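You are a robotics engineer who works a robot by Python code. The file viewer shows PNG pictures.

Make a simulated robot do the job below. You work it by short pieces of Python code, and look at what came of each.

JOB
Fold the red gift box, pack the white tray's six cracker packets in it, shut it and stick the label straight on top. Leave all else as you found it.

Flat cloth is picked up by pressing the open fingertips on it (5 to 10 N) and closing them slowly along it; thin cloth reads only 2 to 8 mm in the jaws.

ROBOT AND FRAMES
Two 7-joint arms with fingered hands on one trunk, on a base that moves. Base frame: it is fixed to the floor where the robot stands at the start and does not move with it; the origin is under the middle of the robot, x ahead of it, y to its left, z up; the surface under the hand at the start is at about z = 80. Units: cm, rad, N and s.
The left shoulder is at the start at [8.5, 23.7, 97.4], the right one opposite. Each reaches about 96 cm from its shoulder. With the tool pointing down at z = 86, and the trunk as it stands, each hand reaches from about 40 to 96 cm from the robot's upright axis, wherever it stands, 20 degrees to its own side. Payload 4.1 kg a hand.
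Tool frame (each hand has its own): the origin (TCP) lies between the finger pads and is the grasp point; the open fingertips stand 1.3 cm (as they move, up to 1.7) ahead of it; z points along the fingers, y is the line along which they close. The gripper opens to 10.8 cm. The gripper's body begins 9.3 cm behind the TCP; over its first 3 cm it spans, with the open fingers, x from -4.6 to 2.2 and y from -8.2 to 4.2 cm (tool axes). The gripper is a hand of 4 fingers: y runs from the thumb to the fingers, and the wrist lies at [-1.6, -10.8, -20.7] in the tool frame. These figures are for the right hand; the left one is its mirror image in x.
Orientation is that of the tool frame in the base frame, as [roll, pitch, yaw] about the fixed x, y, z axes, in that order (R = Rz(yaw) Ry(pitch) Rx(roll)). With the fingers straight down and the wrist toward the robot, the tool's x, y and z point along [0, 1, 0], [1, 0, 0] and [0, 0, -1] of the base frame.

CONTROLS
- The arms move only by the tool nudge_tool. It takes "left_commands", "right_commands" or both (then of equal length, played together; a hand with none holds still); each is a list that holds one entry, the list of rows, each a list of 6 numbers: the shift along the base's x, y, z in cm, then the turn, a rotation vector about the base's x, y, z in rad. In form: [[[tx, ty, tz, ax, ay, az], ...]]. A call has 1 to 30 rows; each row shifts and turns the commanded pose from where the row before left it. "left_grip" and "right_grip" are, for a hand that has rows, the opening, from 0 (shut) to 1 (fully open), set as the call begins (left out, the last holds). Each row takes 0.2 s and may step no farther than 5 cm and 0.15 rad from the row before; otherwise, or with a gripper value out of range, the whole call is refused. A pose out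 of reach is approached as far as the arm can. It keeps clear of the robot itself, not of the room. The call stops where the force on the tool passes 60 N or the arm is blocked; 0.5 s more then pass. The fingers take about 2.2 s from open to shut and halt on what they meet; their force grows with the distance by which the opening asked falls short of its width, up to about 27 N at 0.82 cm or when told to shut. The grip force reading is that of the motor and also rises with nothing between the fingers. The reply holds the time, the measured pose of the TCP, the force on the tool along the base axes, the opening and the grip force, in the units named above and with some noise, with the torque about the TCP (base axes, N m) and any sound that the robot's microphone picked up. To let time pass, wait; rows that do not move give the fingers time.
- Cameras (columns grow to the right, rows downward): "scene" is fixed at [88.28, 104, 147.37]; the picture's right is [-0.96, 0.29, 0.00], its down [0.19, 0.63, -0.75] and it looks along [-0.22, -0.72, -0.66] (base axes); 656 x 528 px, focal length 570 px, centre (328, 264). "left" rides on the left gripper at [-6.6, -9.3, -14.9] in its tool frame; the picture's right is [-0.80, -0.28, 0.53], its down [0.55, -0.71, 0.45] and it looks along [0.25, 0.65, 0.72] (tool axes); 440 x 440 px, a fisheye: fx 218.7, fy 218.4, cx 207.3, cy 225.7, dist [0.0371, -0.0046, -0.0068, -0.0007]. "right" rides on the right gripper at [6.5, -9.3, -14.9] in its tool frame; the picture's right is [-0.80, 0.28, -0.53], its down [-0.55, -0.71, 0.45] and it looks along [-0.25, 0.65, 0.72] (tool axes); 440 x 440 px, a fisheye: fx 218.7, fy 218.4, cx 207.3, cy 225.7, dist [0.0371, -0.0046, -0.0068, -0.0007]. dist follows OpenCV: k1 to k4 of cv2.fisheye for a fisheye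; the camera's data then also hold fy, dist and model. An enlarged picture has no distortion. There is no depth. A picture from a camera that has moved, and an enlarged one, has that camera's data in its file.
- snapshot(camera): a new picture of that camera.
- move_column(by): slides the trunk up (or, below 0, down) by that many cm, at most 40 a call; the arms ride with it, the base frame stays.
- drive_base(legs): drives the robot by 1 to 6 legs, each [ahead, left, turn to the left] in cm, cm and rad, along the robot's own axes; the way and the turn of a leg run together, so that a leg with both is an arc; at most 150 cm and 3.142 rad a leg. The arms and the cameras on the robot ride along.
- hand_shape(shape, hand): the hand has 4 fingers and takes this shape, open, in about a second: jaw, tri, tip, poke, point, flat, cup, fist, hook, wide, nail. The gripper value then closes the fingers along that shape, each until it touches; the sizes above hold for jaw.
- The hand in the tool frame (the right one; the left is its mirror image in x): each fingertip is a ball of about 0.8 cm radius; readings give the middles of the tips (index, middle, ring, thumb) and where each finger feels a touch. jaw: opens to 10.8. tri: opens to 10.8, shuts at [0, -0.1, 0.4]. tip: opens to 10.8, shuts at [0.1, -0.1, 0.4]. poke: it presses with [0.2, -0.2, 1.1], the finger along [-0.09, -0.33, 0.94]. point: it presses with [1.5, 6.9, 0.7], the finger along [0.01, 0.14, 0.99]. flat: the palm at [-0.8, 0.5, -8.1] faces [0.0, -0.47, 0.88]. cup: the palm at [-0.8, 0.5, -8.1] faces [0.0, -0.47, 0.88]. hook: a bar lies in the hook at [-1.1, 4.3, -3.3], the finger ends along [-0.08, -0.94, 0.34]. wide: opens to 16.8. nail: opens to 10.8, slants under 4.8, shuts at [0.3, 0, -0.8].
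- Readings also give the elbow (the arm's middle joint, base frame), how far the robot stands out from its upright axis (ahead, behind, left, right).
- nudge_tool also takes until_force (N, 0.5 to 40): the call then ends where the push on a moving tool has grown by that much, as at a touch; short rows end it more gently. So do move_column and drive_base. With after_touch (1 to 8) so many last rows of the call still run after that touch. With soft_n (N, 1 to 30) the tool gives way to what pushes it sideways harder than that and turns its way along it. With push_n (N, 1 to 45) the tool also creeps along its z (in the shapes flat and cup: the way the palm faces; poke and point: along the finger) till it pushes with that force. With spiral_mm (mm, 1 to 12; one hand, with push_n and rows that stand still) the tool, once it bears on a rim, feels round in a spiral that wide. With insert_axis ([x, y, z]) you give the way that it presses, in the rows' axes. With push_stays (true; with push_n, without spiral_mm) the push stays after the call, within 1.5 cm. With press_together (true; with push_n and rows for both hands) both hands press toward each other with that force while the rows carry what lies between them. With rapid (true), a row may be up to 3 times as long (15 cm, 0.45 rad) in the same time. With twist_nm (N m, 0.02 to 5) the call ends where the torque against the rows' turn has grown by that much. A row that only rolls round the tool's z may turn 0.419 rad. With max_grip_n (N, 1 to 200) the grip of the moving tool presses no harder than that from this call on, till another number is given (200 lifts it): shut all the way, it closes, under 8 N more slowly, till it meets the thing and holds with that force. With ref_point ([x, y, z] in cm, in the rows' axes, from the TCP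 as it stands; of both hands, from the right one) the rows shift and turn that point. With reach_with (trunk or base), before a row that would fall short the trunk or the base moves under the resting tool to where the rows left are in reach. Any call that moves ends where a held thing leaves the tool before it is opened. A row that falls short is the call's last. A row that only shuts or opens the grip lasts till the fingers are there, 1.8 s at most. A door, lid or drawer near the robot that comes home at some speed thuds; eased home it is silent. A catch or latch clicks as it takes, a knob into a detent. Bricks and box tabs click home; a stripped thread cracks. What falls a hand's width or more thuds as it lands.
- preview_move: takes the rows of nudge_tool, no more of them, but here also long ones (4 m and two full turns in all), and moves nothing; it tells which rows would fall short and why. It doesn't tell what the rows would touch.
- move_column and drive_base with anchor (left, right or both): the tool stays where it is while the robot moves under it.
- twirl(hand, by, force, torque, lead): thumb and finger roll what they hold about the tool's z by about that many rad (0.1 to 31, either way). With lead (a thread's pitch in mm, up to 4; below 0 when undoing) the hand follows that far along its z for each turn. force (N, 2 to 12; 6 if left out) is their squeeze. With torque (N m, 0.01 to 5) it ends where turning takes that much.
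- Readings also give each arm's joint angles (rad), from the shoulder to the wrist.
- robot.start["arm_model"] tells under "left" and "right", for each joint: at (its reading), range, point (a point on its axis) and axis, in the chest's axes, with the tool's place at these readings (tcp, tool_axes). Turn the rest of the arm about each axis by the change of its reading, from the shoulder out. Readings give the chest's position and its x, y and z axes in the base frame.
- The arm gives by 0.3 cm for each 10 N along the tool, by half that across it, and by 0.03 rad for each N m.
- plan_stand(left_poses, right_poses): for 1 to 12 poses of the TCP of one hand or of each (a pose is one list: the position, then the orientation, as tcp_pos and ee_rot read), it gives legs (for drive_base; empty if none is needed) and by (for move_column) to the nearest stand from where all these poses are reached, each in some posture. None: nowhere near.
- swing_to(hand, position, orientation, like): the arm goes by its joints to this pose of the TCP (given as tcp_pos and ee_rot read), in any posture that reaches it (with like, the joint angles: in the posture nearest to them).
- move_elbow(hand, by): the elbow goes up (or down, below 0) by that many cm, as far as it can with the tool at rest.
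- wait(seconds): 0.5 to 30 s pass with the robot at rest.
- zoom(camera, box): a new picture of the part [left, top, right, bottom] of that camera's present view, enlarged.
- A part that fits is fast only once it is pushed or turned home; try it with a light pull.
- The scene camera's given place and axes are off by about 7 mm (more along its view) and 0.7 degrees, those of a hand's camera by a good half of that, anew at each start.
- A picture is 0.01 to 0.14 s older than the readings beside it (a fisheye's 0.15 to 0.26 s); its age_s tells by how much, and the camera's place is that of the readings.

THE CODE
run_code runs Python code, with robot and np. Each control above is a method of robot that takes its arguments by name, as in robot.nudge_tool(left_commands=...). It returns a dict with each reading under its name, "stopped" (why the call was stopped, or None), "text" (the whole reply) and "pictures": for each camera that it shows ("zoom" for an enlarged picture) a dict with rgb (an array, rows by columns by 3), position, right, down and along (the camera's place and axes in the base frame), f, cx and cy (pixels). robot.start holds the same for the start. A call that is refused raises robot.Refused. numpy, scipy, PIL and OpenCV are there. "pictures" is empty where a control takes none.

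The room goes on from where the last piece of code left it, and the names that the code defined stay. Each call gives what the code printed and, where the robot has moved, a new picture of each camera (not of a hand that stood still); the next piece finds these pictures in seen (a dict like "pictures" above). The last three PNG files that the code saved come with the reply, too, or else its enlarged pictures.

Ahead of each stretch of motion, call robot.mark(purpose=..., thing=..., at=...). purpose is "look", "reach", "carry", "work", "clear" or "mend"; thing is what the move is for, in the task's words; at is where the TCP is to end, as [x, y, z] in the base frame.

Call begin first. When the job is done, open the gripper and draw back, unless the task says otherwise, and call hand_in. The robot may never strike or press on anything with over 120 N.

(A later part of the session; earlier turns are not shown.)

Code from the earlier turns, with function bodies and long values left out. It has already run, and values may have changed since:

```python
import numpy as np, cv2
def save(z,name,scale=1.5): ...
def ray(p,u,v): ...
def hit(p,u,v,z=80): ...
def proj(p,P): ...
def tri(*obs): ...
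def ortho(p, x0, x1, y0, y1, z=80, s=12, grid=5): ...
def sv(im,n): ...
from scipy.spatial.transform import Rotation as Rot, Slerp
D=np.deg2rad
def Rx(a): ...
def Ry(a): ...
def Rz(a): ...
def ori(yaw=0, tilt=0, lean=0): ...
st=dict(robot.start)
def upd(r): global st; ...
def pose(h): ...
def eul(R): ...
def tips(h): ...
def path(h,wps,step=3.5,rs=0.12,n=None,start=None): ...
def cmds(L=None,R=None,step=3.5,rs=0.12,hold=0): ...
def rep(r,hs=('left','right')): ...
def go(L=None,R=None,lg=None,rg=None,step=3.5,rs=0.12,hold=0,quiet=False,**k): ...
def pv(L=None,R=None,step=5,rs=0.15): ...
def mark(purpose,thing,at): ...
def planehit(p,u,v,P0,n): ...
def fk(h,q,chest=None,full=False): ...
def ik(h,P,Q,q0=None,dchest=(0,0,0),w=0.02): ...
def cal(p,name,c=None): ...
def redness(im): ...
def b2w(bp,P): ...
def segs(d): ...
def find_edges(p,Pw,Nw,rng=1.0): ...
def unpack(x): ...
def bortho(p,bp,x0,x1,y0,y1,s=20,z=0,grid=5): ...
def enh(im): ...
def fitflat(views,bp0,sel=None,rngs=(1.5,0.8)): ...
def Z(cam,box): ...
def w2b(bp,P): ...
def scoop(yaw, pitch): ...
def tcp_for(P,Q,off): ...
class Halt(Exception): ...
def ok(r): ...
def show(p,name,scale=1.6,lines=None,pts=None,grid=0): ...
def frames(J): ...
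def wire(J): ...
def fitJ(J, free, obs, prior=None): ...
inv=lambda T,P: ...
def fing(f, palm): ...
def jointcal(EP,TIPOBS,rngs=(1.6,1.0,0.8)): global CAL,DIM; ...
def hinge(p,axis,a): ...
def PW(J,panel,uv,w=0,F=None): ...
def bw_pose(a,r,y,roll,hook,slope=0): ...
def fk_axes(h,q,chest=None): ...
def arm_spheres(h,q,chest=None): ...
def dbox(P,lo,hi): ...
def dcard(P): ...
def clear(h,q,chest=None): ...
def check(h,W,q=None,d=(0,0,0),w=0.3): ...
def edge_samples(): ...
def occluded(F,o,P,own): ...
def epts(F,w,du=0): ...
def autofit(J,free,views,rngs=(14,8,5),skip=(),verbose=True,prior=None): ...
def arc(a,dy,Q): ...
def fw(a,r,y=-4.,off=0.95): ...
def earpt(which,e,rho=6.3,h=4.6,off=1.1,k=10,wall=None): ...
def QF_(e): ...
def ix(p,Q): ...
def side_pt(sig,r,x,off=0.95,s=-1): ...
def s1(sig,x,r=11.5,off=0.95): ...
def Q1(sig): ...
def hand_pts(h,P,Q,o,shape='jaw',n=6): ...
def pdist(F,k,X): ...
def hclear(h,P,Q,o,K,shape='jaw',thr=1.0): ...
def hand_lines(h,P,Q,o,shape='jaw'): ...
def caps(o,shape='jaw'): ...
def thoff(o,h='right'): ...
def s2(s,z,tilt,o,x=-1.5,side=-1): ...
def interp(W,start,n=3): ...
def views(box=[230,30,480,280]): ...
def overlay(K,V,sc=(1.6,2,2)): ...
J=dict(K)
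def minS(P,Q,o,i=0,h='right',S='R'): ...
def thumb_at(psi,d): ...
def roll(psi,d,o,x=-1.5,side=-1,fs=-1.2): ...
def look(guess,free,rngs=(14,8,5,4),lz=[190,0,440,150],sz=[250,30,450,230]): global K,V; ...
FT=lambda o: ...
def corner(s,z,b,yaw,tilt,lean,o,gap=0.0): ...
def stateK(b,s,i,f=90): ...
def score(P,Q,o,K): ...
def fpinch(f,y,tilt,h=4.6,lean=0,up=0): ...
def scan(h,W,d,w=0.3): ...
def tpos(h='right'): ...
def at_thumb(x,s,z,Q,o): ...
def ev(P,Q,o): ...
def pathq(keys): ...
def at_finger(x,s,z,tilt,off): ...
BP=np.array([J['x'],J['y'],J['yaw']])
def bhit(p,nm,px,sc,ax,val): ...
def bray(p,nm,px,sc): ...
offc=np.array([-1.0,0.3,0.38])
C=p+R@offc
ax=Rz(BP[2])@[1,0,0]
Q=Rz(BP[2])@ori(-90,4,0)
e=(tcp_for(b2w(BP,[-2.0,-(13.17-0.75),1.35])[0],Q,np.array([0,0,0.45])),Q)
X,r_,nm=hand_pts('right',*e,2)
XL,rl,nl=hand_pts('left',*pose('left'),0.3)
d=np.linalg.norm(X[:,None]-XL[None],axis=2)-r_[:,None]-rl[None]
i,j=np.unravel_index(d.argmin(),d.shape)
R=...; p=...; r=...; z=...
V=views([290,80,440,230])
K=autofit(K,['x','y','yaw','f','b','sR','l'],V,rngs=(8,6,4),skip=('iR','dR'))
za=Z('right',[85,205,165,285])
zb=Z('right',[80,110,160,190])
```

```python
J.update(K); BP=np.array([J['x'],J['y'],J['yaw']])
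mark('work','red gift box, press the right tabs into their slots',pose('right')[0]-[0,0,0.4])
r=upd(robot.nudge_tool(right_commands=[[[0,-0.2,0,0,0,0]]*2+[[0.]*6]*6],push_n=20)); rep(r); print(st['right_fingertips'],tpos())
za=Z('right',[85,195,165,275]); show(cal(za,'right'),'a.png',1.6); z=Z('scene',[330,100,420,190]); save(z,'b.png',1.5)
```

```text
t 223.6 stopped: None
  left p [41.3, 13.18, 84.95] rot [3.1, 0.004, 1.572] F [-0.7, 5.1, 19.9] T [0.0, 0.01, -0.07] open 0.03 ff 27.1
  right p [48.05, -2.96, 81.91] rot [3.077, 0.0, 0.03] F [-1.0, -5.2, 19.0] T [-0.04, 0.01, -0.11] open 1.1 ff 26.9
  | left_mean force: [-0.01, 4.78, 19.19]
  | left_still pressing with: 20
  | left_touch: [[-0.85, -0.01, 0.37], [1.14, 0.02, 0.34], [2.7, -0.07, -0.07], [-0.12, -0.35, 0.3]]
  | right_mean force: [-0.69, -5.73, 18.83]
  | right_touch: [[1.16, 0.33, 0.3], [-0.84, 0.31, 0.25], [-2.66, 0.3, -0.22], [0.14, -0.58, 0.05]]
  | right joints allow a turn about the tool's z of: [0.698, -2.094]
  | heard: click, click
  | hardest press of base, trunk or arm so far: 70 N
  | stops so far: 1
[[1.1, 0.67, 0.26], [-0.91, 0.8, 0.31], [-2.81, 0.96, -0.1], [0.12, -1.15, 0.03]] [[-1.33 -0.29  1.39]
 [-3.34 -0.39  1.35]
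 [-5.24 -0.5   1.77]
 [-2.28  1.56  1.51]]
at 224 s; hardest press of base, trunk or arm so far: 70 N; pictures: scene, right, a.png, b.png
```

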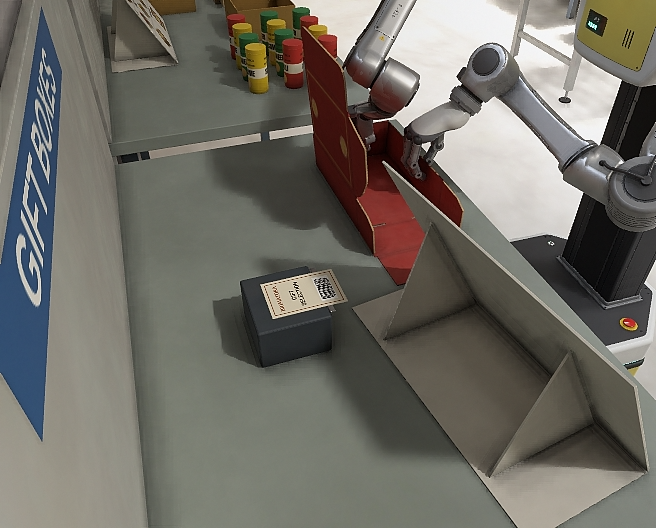

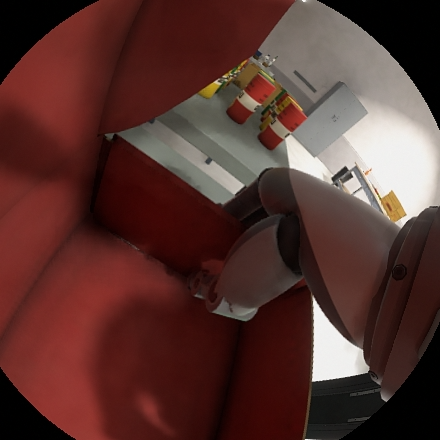

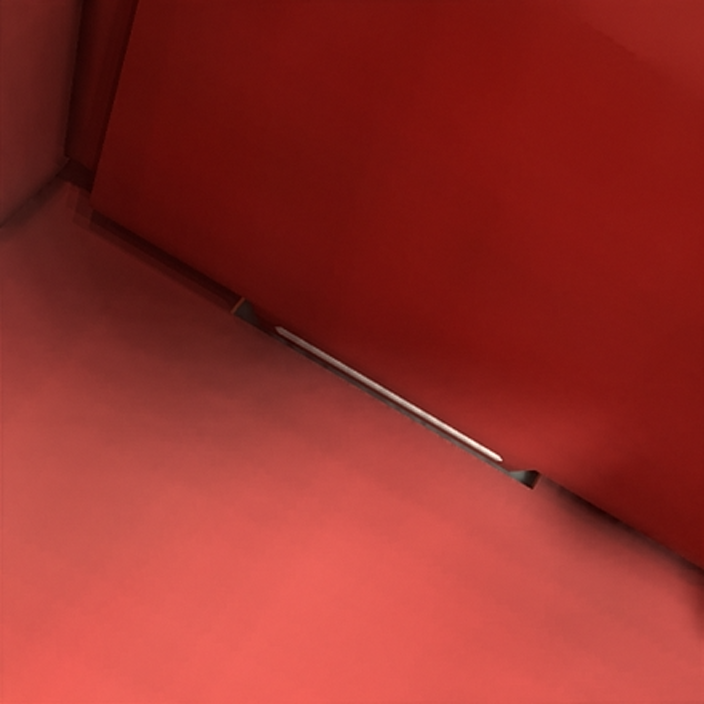

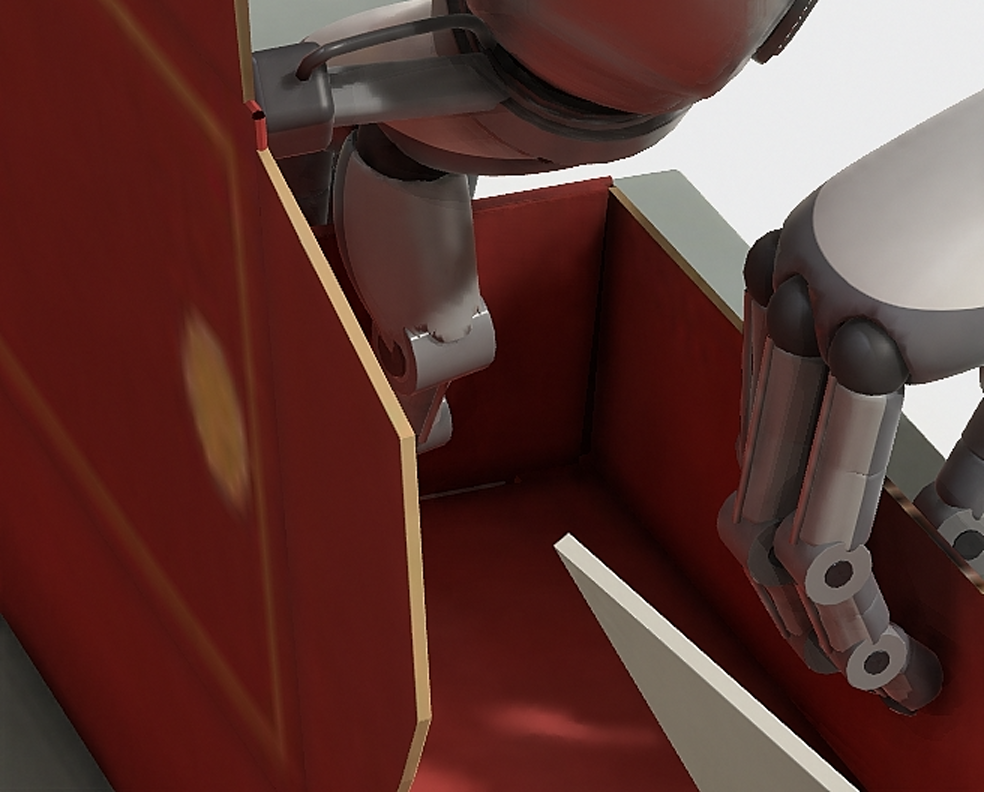

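```python
J.update(sR=90,iR=180,eFR=90,eBR=90)
pr_,Rr=pose('right'); pl_,Rl=pose('left')
GR=(w2b(BP,pr_)[0],Rz(-BP[2])@Rr)   # right grip in box frame
def box_grip(bp,dz=0): return (b2w(bp,GR[0]+[0,0,dz])[0],Rz(bp[2])@GR[1])
BP2=np.array([47.5,-1.5,0.0])
K2=dict(J); K2.update(x=BP2[0],y=BP2[1],yaw=BP2[2],f=87,b=86.5)
def touch_pose(h,K,panel,uv,Q,o=0.4,gap=0.0,side=-1,shape='jaw'):
    F=frames(K); P0=PW(K,panel,[uv],F=F)[0]; n=side*F[panel][:3,2]; t=7.0
    for _ in range(60):
        X,r,nm=hand_pts(h,P0+n*t,Q,o,shape); d=(pdist(F,panel,X)-r).min()-gap
        if abs(d)<0.02: break
        t-=0.8*d
    return P0+n*t,Q
def ear_path(which,es,lean=-30,yaw=0,tilt=0,rho=6.0,h=3.9,K0=None):
    out=[]
    for e in es:
        K=dict(K0); K[which]=max(e,0); g=-1 if which[1]=='F' else 1
        Q=Rz(K['yaw'])@ori(yaw,tilt,lean); P,Q=touch_pose('left',K,which,(g*(8.45+h),12.95+rho),Q,gap=max(0,-e)/8)
        out.append((P,Q,K))
    return out
EB=ear_path('eBL',[-10,0,20,40,60,80,100,120,135,145],K0=K2)
for P,Q,K in EB: print(K['eBL'],w2b(BP2,P)[0].round(1),hclear('left',P,Q,0.4,K,thr=1.2))
K3=dict(K2); K3['eBL']=70
EF=ear_path('eFL',[-10,0,20,40,60,80,100,120,135,145],K0=K3)
for P,Q,K in EF: print(K['eFL'],w2b(BP2,P)[0].round(1),hclear('left',P,Q,0.4,K,thr=1.2))
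check('left',[e[:2] for e in EB[::3]+EF[::3]]); check('right',[box_grip(BP2)])
```

```text
0 [13.5 18.8  3.4] {}
0 [12.1 18.8  3.5] {'eBL': ('th1', 0.0)}
20 [ 9.1 19.4  3.6] {'eBL': ('th1', 0.0)}
40 [ 6.3 18.7  3.8] {'eBL': ('th2', 0.0)}
60 [ 4.3 17.3  3.9] {'eBL': ('th2', 0.0)}
80 [ 3.1 15.7  4. ] {'eBL': ('ix3', 0.0)}
100 [ 2.4 14.   4.1] {'eBL': ('ix3', 0.0)}
120 [ 2.3 11.9  4.1] {'eBL': ('ix3', 0.0)}
135 [ 2.4 10.6  4. ] {'eBL': ('ix2', 0.0)}
145 [2.5 9.9 4. ] {'eBL': ('ix1', 0.0)}
0 [-14.8  18.8   3.3] {}
0 [-13.3  18.8   3.4] {'eFL': ('ix1', 0.0)}
20 [-10.3  19.8   3.6] {'eFL': ('ix2', 0.0)}
40 [-7.2 19.5  3.7] {'eFL': ('ix2', 0.0)}
60 [-4.7 18.   3.9] {'eFL': ('ix2', 0.0)}
80 [-3.1 16.   4. ] {'eFL': ('ix3', 0.0), 'eBL': ('ix2', 0.6)}
100 [-2.4 13.6  4. ] {'eFL': ('ix3', 0.0), 'eBL': ('mi2', -0.4)}
120 [-2.6 11.4  4. ] {'eFL': ('th2', 0.0), 'eBL': ('ri2', -0.6)}
135 [-3. 10.  4.] {'eFL': ('th2', 0.0), 'eBL': ('ri1', -0.4)}
145 [-3.6  9.1  3.9] {'f': ('th0', 0.9), 'eFL': ('th2', 0.0), 'eBL': ('ri1', 0.5)}
[61.01 17.34 83.67] err 0.0 [ 0.81  0.56 -0.56  1.38  0.87 -1.    0.78] elb [18. 40. 95.] wr [ 50.  29. 101.] {'tubes': 63.0, 'table': 8.2, 'card': 6.3}
[53.78 17.18 84.11] err 0.0 [ 0.65  0.63 -0.53  1.7   0.78 -1.09  0.93] elb [14. 44. 92.] wr [ 43.  29. 101.] {'tubes': 63.0, 'table': 8.1, 'card': 10.8}
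[49.9  12.45 84.35] err 0.0 [ 0.61  0.57 -0.57  1.84  0.65 -1.17  1.05] elb [12. 42. 90.] wr [ 39.  24. 101.] {'tubes': 58.4, 'table': 8.0, 'card': 16.5}
[49.99  8.4  84.35] err 0.0 [ 0.64  0.5  -0.61  1.82  0.58 -1.19  1.1 ] elb [14. 39. 89.] wr [ 39.  20. 101.] {'tubes': 54.4, 'table': 7.1, 'card': 19.3}
[32.68 17.34 83.65] err 0.0 [ 0.21  0.74 -0.49  2.37  0.54 -1.26  1.16] elb [-2. 50. 87.] wr [ 22.  29. 101.] {'tubes': 65.0, 'table': 8.2, 'card': 19.7}
[40.3  17.98 84.04] err 0.0 [ 0.37  0.72 -0.48  2.16  0.65 -1.21  1.08] elb [ 4. 48. 88.] wr [ 29.  30. 101.] {'tubes': 64.3, 'table': 8.6, 'card': 15.1}
[45.08 12.11 84.3 ] err 0.0 [ 0.51  0.58 -0.56  2.01  0.59 -1.23  1.11] elb [10. 43. 88.] wr [ 34.  24. 101.] {'tubes': 58.1, 'table': 8.9, 'card': 18.7}
[43.95  7.63 84.24] err 0.0 [ 0.53  0.5  -0.62  2.02  0.49 -1.28  1.17] elb [10. 40. 87.] wr [ 33.  19. 101.] {'tubes': 53.8, 'table': 8.8, 'card': 23.2}
[ 45.08 -14.26  81.91] err 0.0 [ 1.79  0.4  -2.24  1.18 -1.33  1.42 -0.6 ] elb [ 28. -21. 124.] wr [ 44.  -2. 102.] {'tubes': 27.4, 'table': 8.5, 'card': 38.3}
at 224 s; hardest press of base, trunk or arm so far: 70 N; pictures: none, as the robot has not moved
```

```python
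QE=ori(0,0,-30)
mark('clear','red gift box, front wall',pl_+[0,0,7])
ok(go(L=[pl_+[0,0,0.6],pl_+[0,0,1.2],pl_+[0,0,6.0]],R=[pr_+[0,0.1,0.55]],lg=0.25,step=1.2))
g=box_grip(BP2,0.0)
mark('carry','red gift box, away from the card stand',g[0])
p1,_=pose('right')
ok(go(L=[(np.array([43,18,92.]),ori(0,0,-12)),(np.array([50,23.5,87.]),QE)],R=[(np.r_[g[0][:2],p1[2]],g[1]),(g[0],g[1])],lg=0.05,step=1.5))
J.update(x=BP2[0],y=BP2[1],yaw=BP2[2],f=87)
look({},['x','y','yaw','f','b','l','dR'],rngs=(10,6,4),lz=[60,60,400,400],sz=[240,30,480,270])
```

```text
t 225.9 stopped: None
  left p [41.25, 12.99, 88.5] rot [3.108, 0.004, 1.572] F [-0.3, 0.0, 0.1] T [0.01, -0.01, 0.02] open 2.64 ff 0.0
  right p [48.15, -2.86, 81.89] rot [3.08, -0.001, 0.032] F [0.3, -3.2, 10.0] T [-0.01, 0.01, -0.08] open 1.08 ff 27.0
  | left hand out of reach, approached as far as the arm can: row 5 (row 5: the arm would meet the other arm; short by 1.2 cm and 0.0 rad)
  | right_touch: [[1.09, 0.25, 0.27], [-0.91, 0.31, 0.38], [-2.73, 0.38, -0.13], [0.1, -0.58, -0.02]]
  | left joints allow a turn about the tool's z of: [0.0, -0.349]
  | right joints allow a turn about the tool's z of: [0.698, 0.0]
  | hardest press of base, trunk or arm so far: 70 N
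  | stops so far: 1
t 229.5 stopped: None
  left p [50.11, 23.54, 87.0] rot [-3.141, 0.52, 1.574] F [0.4, 0.9, -0.2] T [0.01, 0.0, 0.0] open 0.63 ff 0.0
  right p [45.03, -14.01, 81.72] rot [3.083, -0.006, -0.011] F [0.0, 3.0, 8.3] T [0.02, -0.04, 0.04] open 1.08 ff 26.9
  | right_touch: [[0.68, 0.23, 0.23], [-0.95, 0.21, 0.24], [-2.82, 0.14, -0.14], [0.04, -0.68, -0.01]]
  | left joints allow a turn about the tool's z of: [3.316, -2.269]
  | right joints allow a turn about the tool's z of: [4.014, -3.491]
  | hardest press of base, trunk or arm so far: 70 N
  | stops so far: 1
x=47.49(0.0) y=-1.29(0.0) yaw=-1.04(0.1) f=89.20(0.3) b=85.53(0.4) l=-1.13(0.6) dR=41.60(1.5) n [103, 40, 8, 46] med 0.42
at 230 s; hardest press of base, trunk or arm so far: 70 N; pictures: scene, right, left, a.png, b.png, c.png
```

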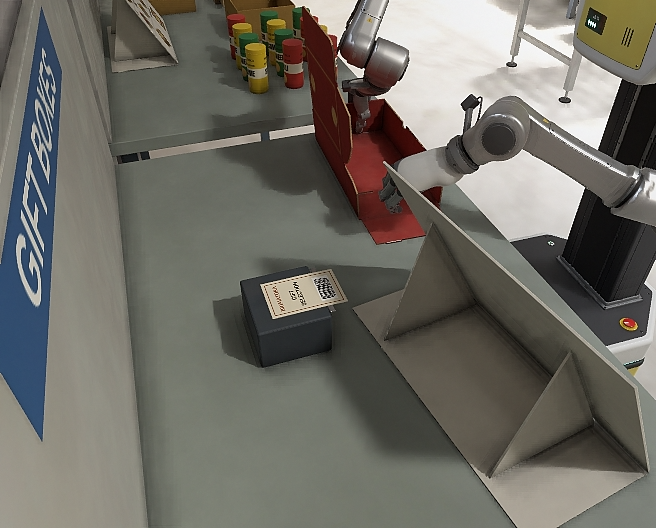

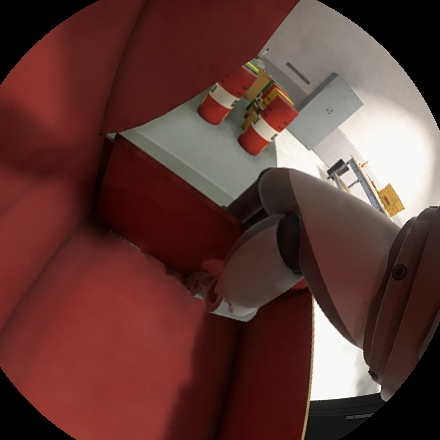

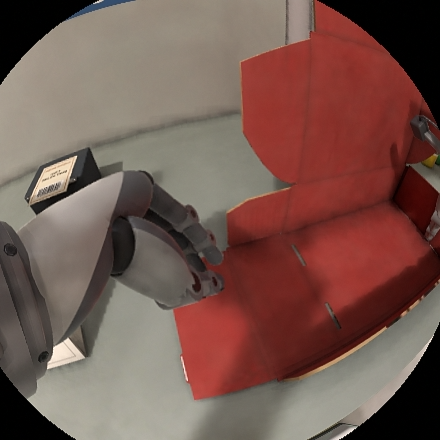

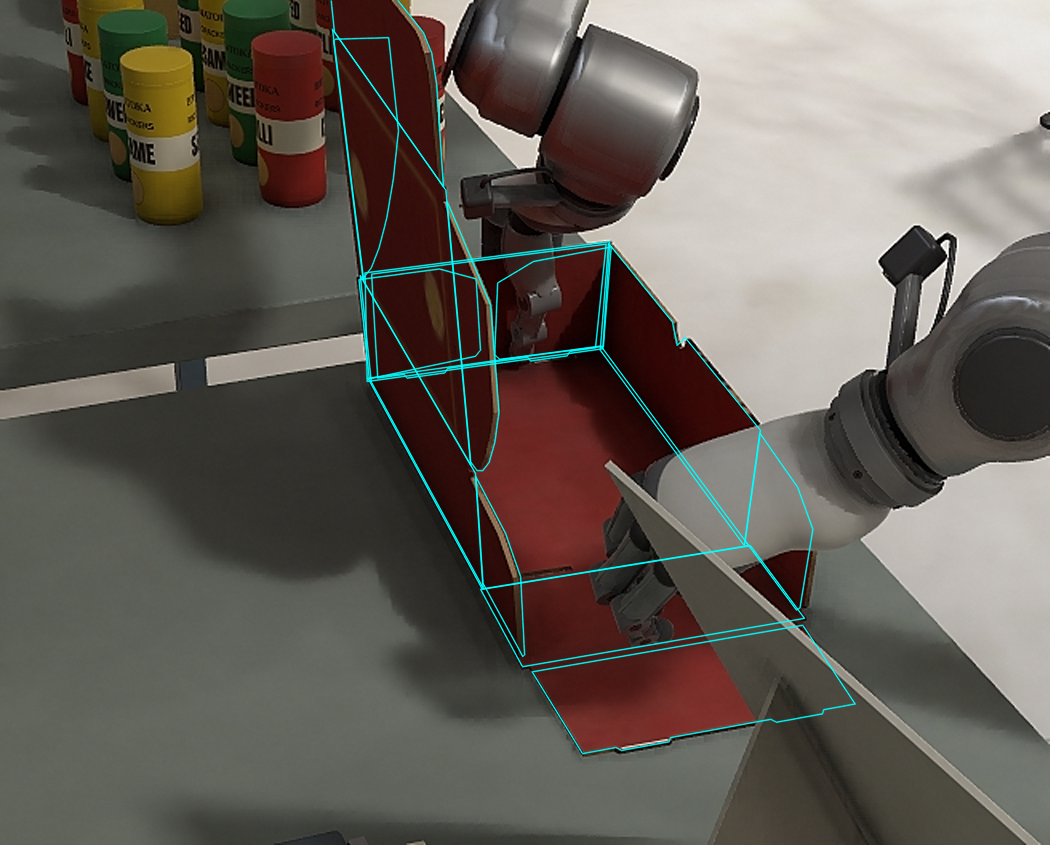

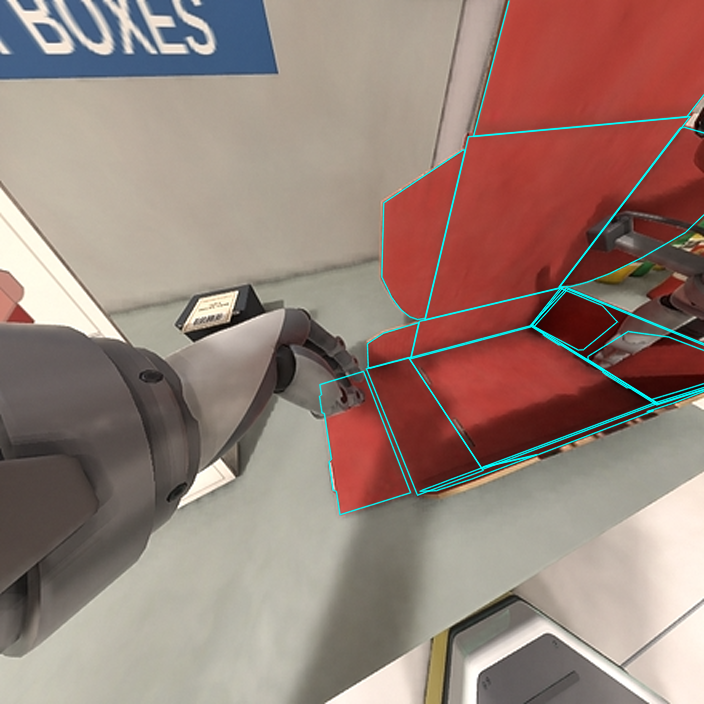

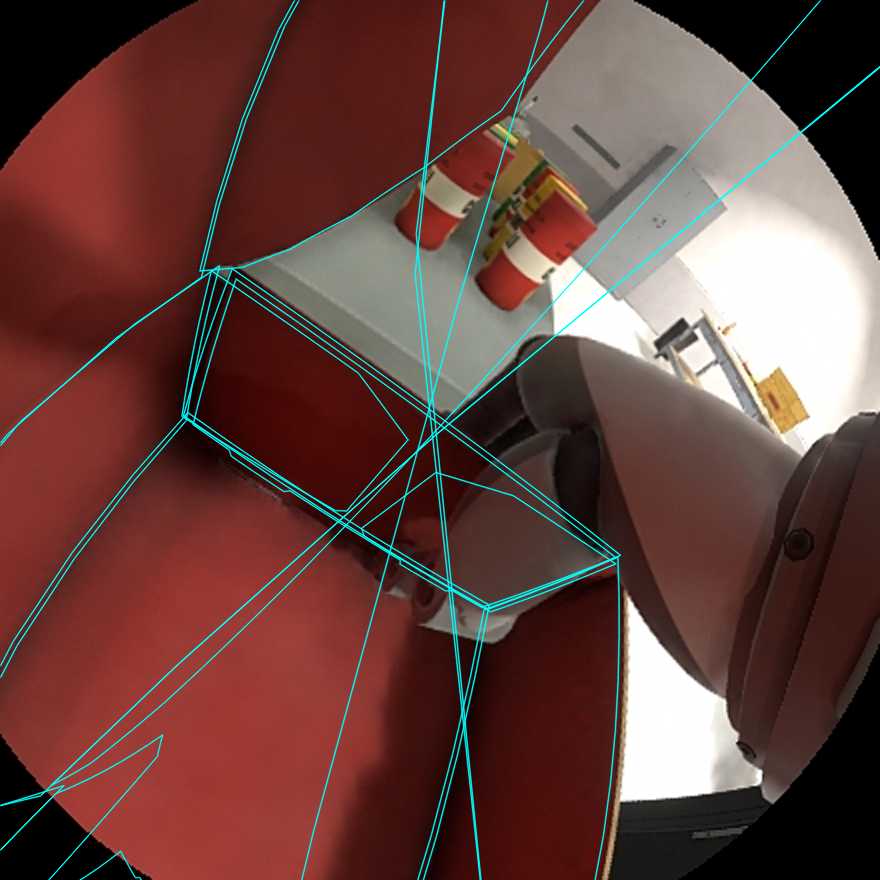

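```python
J.update(K); J['f']=88.5; BP=np.array([J['x'],J['y'],J['yaw']])
EB=ear_path('eBL',[-10,0,20,40,60,80,100,120,132],K0=J); WB=[e[:2] for e in EB]
Q=WB[0][1]
app=[(b2w(BP,[9,23.8,4.5])[0],Q),(b2w(BP,[13.3,22.5,3.6])[0],Q)]
for P,Q_ in interp(app+WB[:1],pose('left'),3): print(hclear('left',P,Q_,0.6,J,thr=1.0),end='')
r=pv(L=app+WB)
if 'every row' in r['text']:
    mark('work','red gift box, hold it down',pose('right')[0])
    r=upd(robot.nudge_tool(right_commands=[[[0.]*6]*3],push_n=20,push_stays=True)); rep(r,['right'])
    mark('work','red gift box, fold the back left ear in',WB[-1][0])
    ok(go(L=app+WB,step=1.8,hold=2))
    z=Z('left',[130,150,370,390]); K=dict(J); K['eBL']=132; show(cal(z,'left'),'a.png',1.6,lines=wire(K))
```

```text
{}{}{}{}{}{}{}{}{}every row is in reach
left fingertips at the last pose, as now bent (base frame): [[51.1, 8.6, 84.6], [51.1, 10.2, 83.7], [51.3, 11.9, 83.2], [49.0, 9.4, 84.3]]
t 230.6 stopped: None
  right p [45.02, -14.1, 81.69] rot [3.083, -0.009, -0.014] F [-0.5, 2.4, 19.0] T [0.08, 0.04, -0.08] open 1.04 ff 26.6
  | left_mean force: [-0.19, -0.11, -0.04]
  | right_mean force: [0.68, 3.18, 15.98]
  | right_still pressing with: 20
  | right_touch: [[1.0, 0.23, 0.32], [-0.89, 0.18, 0.14], [-2.87, 0.24, -0.07], [0.11, -0.85, -0.04]]
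  | right joints allow a turn about the tool's z of: [4.014, -3.491]
  | hardest press of base, trunk or arm so far: 70 N
  | stops so far: 1
t 236.1 stopped: None
  left p [50.13, 9.52, 84.44] rot [3.141, 0.525, 1.553] F [-1.5, 0.0, 0.2] T [-0.02, -0.06, 0.04] open 0.8 ff 0.1
  | left_mean force: [-0.47, 0.52, -0.11]
  | left_touch: [[-1.48, 2.6, -0.7], -, -, -]
  | right_mean force: [-2.43, 1.56, 19.23]
  | right_still pressing with: 20
  | right_touch: [[1.03, 0.06, 0.38], [-0.88, 0.04, 0.27], [-2.71, 0.15, -0.12], [0.1, -0.84, 0.02]]
  | left joints allow a turn about the tool's z of: [3.491, -2.094]
  | hardest press of base, trunk or arm so far: 70 N
  | stops so far: 1
at 236 s; hardest press of base, trunk or arm so far: 70 N; pictures: scene, left, a.png
```

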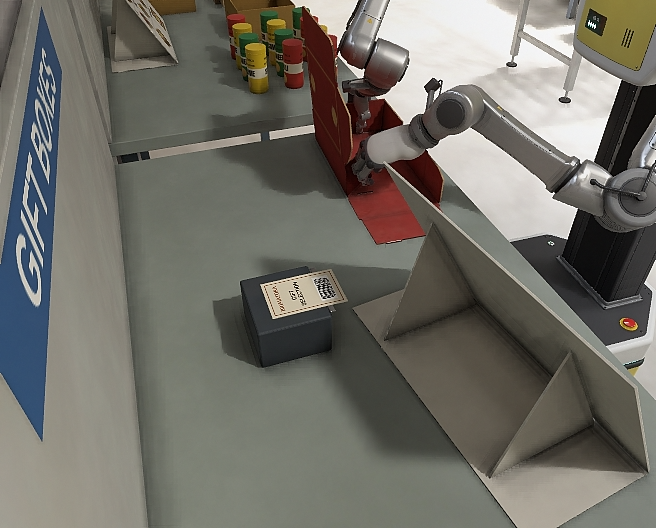

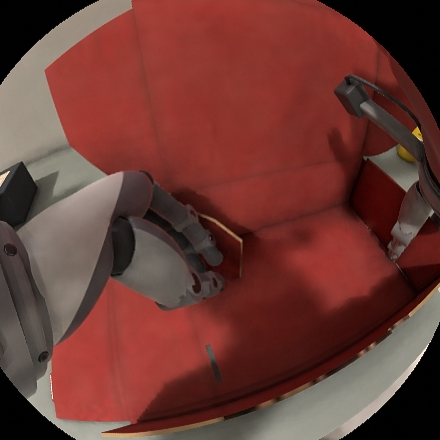

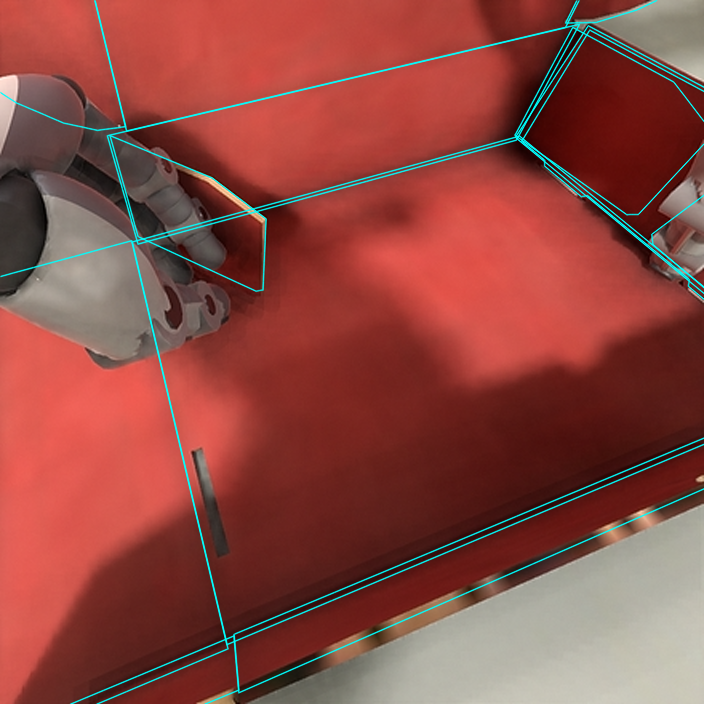

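```python
EB2=ear_path('eBL',[140,150,160,168],K0=J,rho=6.0)
for P,Q,K in EB2: print(K['eBL'],w2b(BP,P)[0].round(1),hclear('left',P,Q,0.6,K,thr=1.5))
W=[e[:2] for e in EB2[:3]]
r=pv(L=W)
if 'every row' in r['text']:
    mark('work','red gift box, fold the back left ear in',W[-1][0])
    r=go(L=W,step=0.5,until_force=3.5,hold=2); print(w2b(BP,pose('left')[0]))
    z=Z('left',[130,150,370,390]); K=dict(J); K['eBL']=150; show(cal(z,'left'),'a.png',1.6,lines=wire(K))
```

```text
140 [ 2.6 10.2  4.1] {'b': ('mi1', 1.4), 'l': ('ix1', 1.4), 'eBL': ('ix2', -0.0)}
150 [2.7 9.4 4.1] {'b': ('mi1', 1.2), 'l': ('ix1', 1.3), 'dL': ('mi1', 1.5), 'eBL': ('ix1', -0.0)}
160 [3.  8.6 4.1] {'b': ('ri1', 0.9), 'l': ('ix1', 1.0), 'dL': ('mi1', 1.2), 'eBL': ('ix1', -0.0)}
168 [3.5 7.9 4.1] {'b': ('ri1', 0.4), 'l': ('ix1', 0.6), 'dL': ('mi1', 0.9), 'eBL': ('ix1', -0.0)}
every row is in reach
left fingertips at the last pose, as now bent (base frame): [[51.8, 6.3, 84.5], [51.8, 7.8, 83.6], [51.9, 9.5, 83.1], [49.5, 7.1, 84.2]]
t 238.1 stopped: None
  left p [50.8, 7.35, 84.51] rot [3.141, 0.525, 1.554] F [-1.0, 1.1, 0.8] T [-0.03, -0.05, 0.09] open 0.56 ff 0.1
  | left_mean force: [-1.27, 1.38, 0.09]
  | left_touch: [-, [0.58, 4.97, -3.08], -, -]
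  | right_mean force: [-2.03, 1.45, 19.1]
  | right_still pressing with: 20
  | right_touch: [[1.05, 0.21, 0.19], [-0.87, 0.11, 0.18], [-2.87, 0.09, -0.11], [0.14, -0.73, -0.01]]
  | left joints allow a turn about the tool's z of: [2.618, -2.094]
  | hardest press of base, trunk or arm so far: 70 N
  | stops so far: 1
[[3.16 8.7  4.21]]
at 238 s; hardest press of base, trunk or arm so far: 70 N; pictures: scene, left, a.png
```

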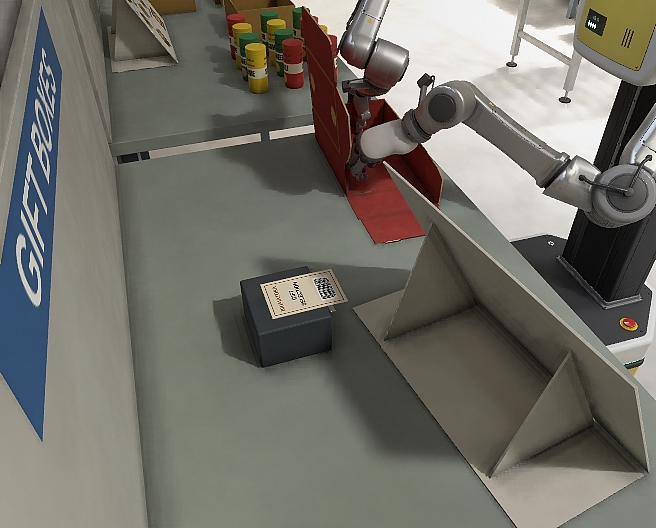

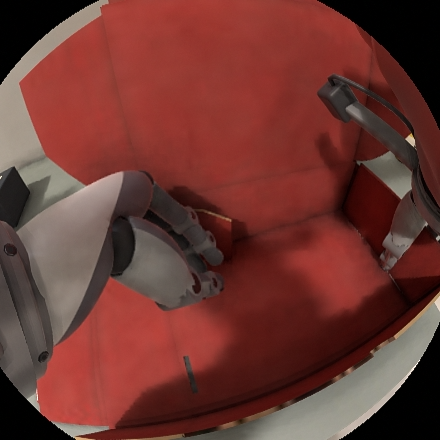

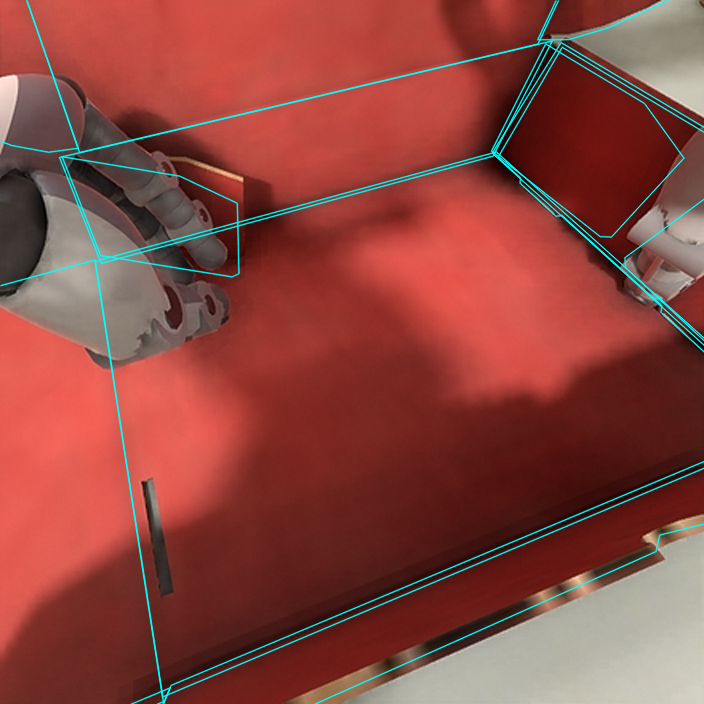

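```python
Q=pose('left')[1]
r=go(L=[(b2w(BP,[3.9,7.4,4.2])[0],Q),(b2w(BP,[4.3,7.2,4.2])[0],Q)],step=0.4,until_force=4,hold=2); print(w2b(BP,pose('left')[0]))
z=Z('left',[130,150,370,390]); K=dict(J); K['eBL']=172; show(cal(z,'left'),'a.png',1.6,lines=wire(K))
K3=dict(J); K3['eBL']=85
EF=ear_path('eFL',[-10,0,20,40,60,80,100,120,135,150,162,172],K0=K3)
for P,Q,K in EF: print(K['eFL'],w2b(BP,P)[0].round(1),hclear('left',P,Q,0.6,K,thr=1.2))
```

```text
t 240.0 stopped: None
  left p [51.92, 5.62, 84.5] rot [3.14, 0.527, 1.556] F [-2.1, 1.3, 0.2] T [-0.03, -0.03, 0.07] open 0.63 ff 0.0
  | left_mean force: [-2.34, 1.4, 0.14]
  | left_touch: [-, [0.81, 5.05, -3.07], -, -]
  | right_mean force: [-0.85, -0.65, 18.91]
  | right_still pressing with: 20
  | right_touch: [[1.08, 0.27, 0.36], [-0.91, 0.05, 0.24], [-2.76, 0.06, -0.08], [-0.06, -0.86, 0.02]]
  | left joints allow a turn about the tool's z of: [2.269, -0.873]
  | hardest press of base, trunk or arm so far: 70 N
  | stops so far: 1
[[4.31 6.99 4.2 ]]
0 [-14.6  18.8   3.5] {}
0 [-13.   18.8   3.6] {'eFL': ('ix2', -0.0)}
20 [-10.1  19.8   3.6] {'eFL': ('ix2', -0.0)}
40 [-7.1 19.4  3.7] {'eFL': ('ix2', -0.0)}
60 [-4.5 17.9  3.8] {'eFL': ('ix2', -0.0)}
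80 [-3.  16.   3.8] {'eFL': ('ix3', -0.0)}
100 [-2.3 13.6  3.8] {'eFL': ('ix3', 0.0), 'eBL': ('ix2', -0.6)}
120 [-2.5 11.4  3.8] {'eFL': ('th2', -0.0), 'eBL': ('mi2', -0.8)}
135 [-2.9 10.   3.8] {'f': ('th0', 1.1), 'eFL': ('th2', -0.1), 'eBL': ('mi1', -0.5)}
150 [-3.6  8.8  3.8] {'f': ('th0', 0.6), 'eFL': ('th1', -0.0), 'eBL': ('ri1', -0.5)}
162 [-4.   8.1  3.8] {'f': ('th0', 0.3), 'eFL': ('th1', -0.0), 'eBL': ('ri1', 0.1)}
172 [-4.4  7.4  3.8] {'f': ('th0', 0.0), 'eFL': ('th1', -0.0), 'eBL': ('ri1', 0.7)}
at 240 s; hardest press of base, trunk or arm so far: 70 N; pictures: scene, left, a.png
```

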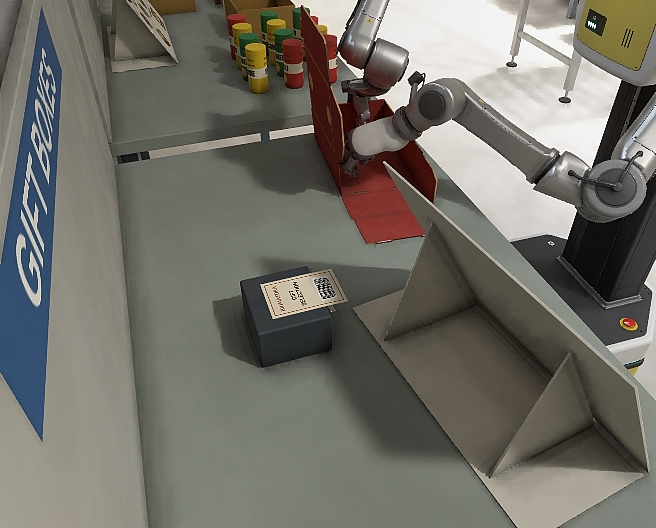

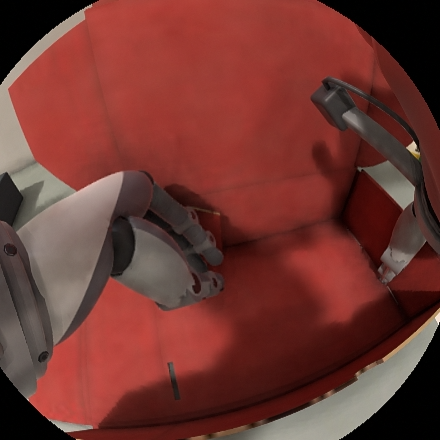

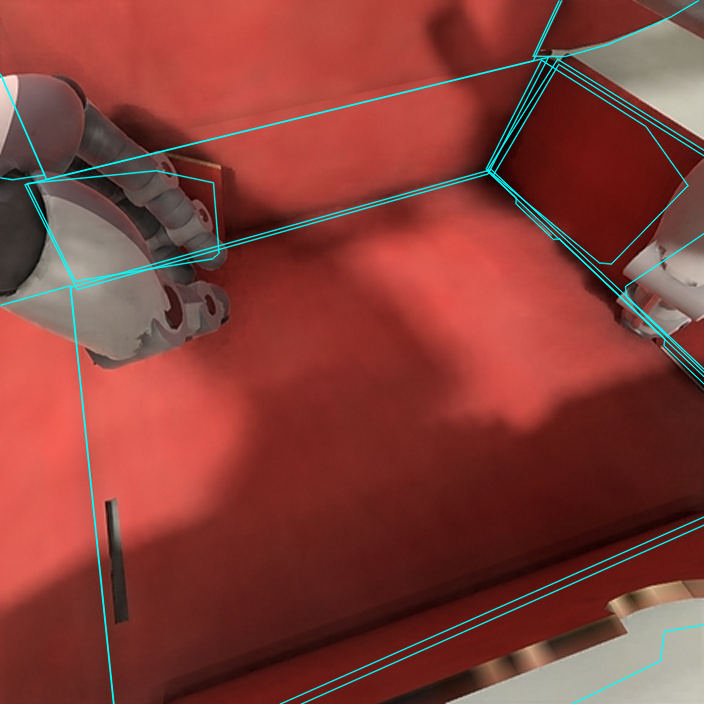

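```python
Q=pose('left')[1]
W=[(b2w(BP,p)[0],Q) for p in ([3.2,9,4.2],[2.6,12,4.1],[2.6,16,4.0],[1.5,20,4.0],[-2.5,23.8,4.2])]
mark('reach','red gift box, front left ear',W[-1][0])
ok(go(L=W,step=2.2))
look(dict(yaw=-3,x=48,eBL=80),['x','y','yaw','f','b','l','eBL'],rngs=(14,10,6,4),lz=[160,140,400,380],sz=[290,110,460,280])
```

```text
t 242.3 stopped: None
  left p [45.49, 22.52, 84.47] rot [3.141, 0.524, 1.554] F [-0.1, 0.0, 0.4] T [-0.03, -0.01, -0.03] open 0.62 ff 0.0
  | right_still pressing with: 20
  | right_touch: [[1.03, 0.21, 0.28], [-0.93, 0.05, 0.22], [-2.73, 0.1, -0.21], [-0.04, -0.82, -0.03]]
  | left joints allow a turn about the tool's z of: [3.665, -2.094]
  | hardest press of base, trunk or arm so far: 70 N
  | stops so far: 1
x=48.06(0.0) y=-1.42(0.0) yaw=-3.57(0.1) f=89.28(0.3) b=83.98(0.4) l=3.62(0.9) eBL=-0.81(0.5) n [67, 78, 12, 43] med 0.54
at 242 s; hardest press of base, trunk or arm so far: 70 N; pictures: scene, left, a.png, b.png, c.png
```

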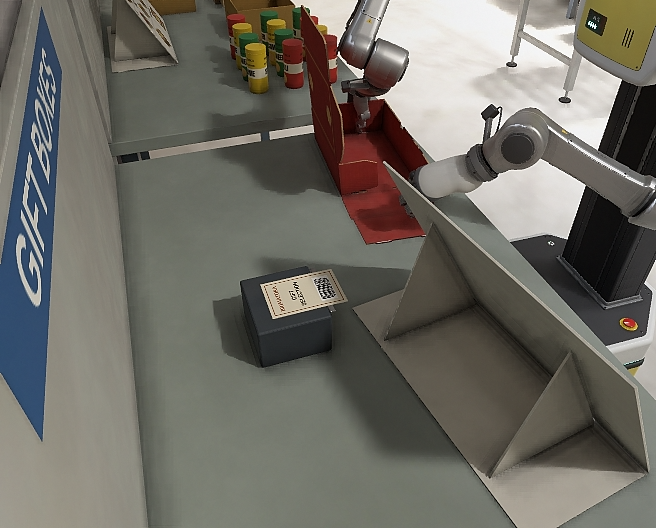

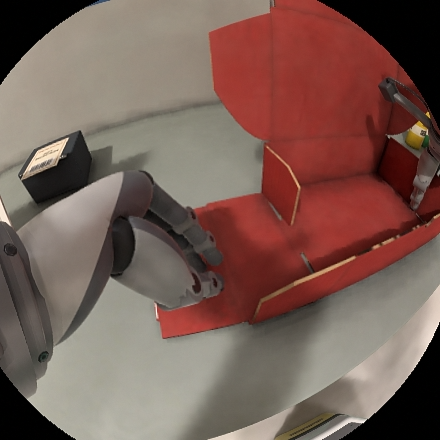

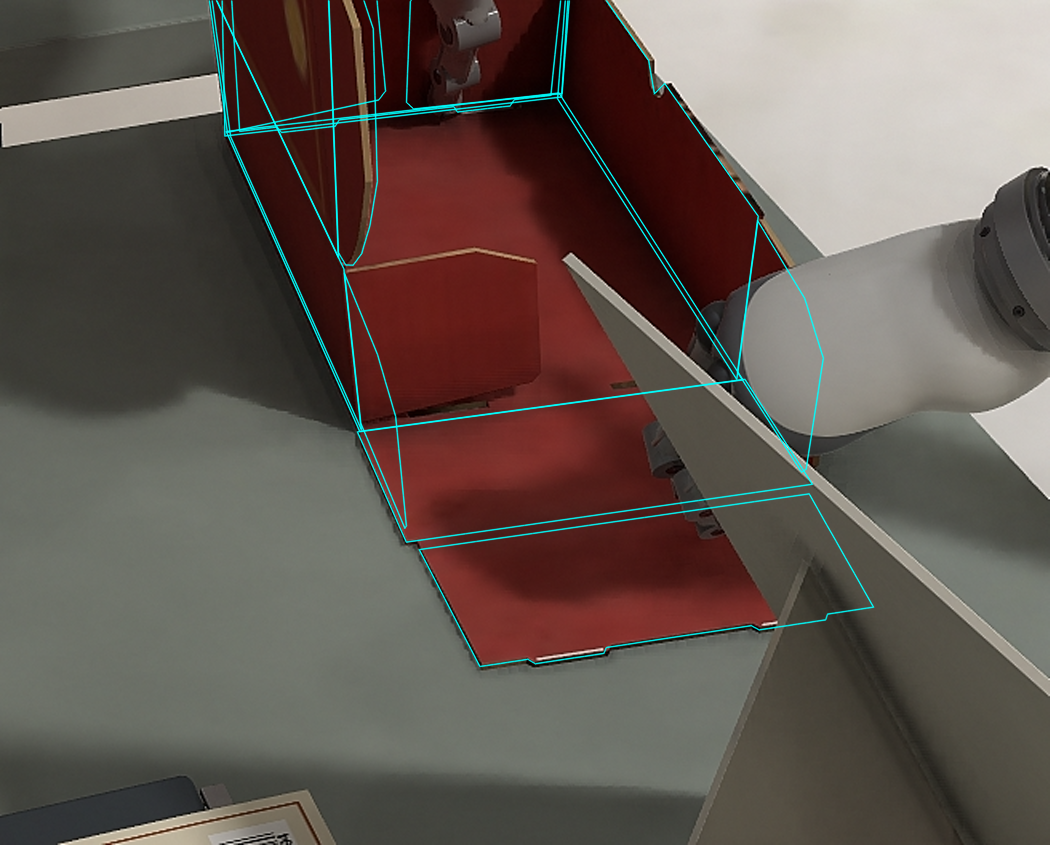

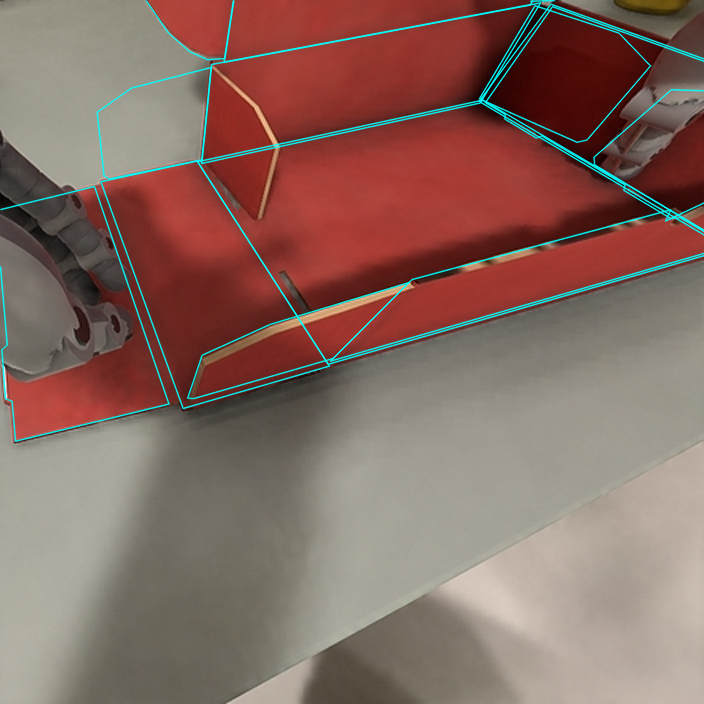

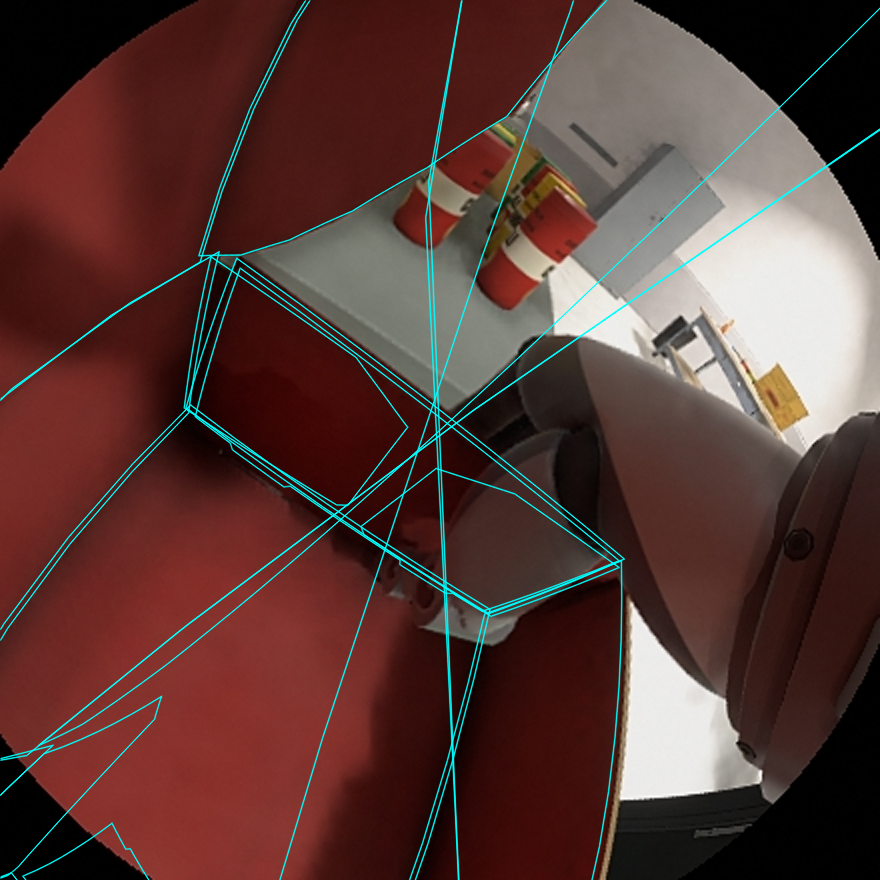

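```python
J.update(K); J.update(eBL=95,l=1,b=85); BP=np.array([J['x'],J['y'],J['yaw']])
EF=ear_path('eFL',[-10,0,20,40,60,80,100,120,135,150,160,168],K0=J); WF=[e[:2] for e in EF]; Q=WF[0][1]
app=[(b2w(BP,[-8,24.6,4.0])[0],Q),(b2w(BP,[-14,23,3.6])[0],Q)]
for P,Q_ in interp(app+WF[:1],pose('left'),3): print(hclear('left',P,Q_,0.6,J,thr=1.0),end='')
r=pv(L=app+WF)
if 'every row' in r['text']:
    mark('work','red gift box, fold the front left ear in',WF[-1][0])
    ok(go(L=app+WF[:9],step=2.0))
    r=go(L=WF[9:],step=0.5,until_force=4,hold=2); print(w2b(BP,pose('left')[0]))
    z=Z('left',[100,150,400,440]); K=dict(J); K['eFL']=165; show(cal(z,'left'),'a.png',1.6,lines=wire(K))
```

```text
{}{}{}{}{}{}{}{}{}every row is in reach
left fingertips at the last pose, as now bent (base frame): [[45.3, 5.6, 84.0], [45.5, 7.1, 83.2], [45.6, 8.9, 82.7], [43.1, 6.4, 83.8]]
t 246.2 stopped: None
  left p [45.69, 8.76, 84.0] rot [3.141, 0.524, 1.506] F [0.5, 0.4, -0.6] T [-0.04, 0.02, -0.01] open 0.66 ff 3.1
  | left_touch: [-, -, -, [-0.86, -2.57, -1.61]]
  | right_still pressing with: 20
  | right_touch: [[1.1, 0.22, 0.42], [-0.86, 0.08, 0.29], [-2.64, 0.04, -0.1], [-0.02, -0.86, 0.02]]
  | left joints allow a turn about the tool's z of: [3.84, -1.92]
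  | hardest press of base, trunk or arm so far: 70 N
  | stops so far: 1
t 248.1 stopped: stopped in row 8 (left hand): the held thing left the tool; the commanded pose is now the measured one
  left p [44.51, 6.54, 84.08] rot [-3.14, 0.524, 1.505] F [0.8, 0.1, 0.7] T [0.02, 0.08, 0.0] open 0.45 ff 0.0
  | left_mean force: [1.77, 1.04, -0.37]
  | left_touch: [-, -, -, [-0.2, -3.8, -3.87]]
  | right_mean force: [-1.49, -1.17, 19.32]
  | right_still pressing with: 20
  | right_touch: [[1.13, 0.23, 0.3], [-0.94, 0.11, 0.21], [-2.73, 0.04, -0.1], [-0.08, -0.73, 0.02]]
  | left joints allow a turn about the tool's z of: [3.84, -1.92]
  | hardest press of base, trunk or arm so far: 70 N
  | stops so far: 1
  | stopped in row 8 (left hand): the held thing left the tool; the commanded pose is now the measured one
[[-4.04  7.73  3.78]]
at 248 s; hardest press of base, trunk or arm so far: 70 N; pictures: scene, left, a.png
```

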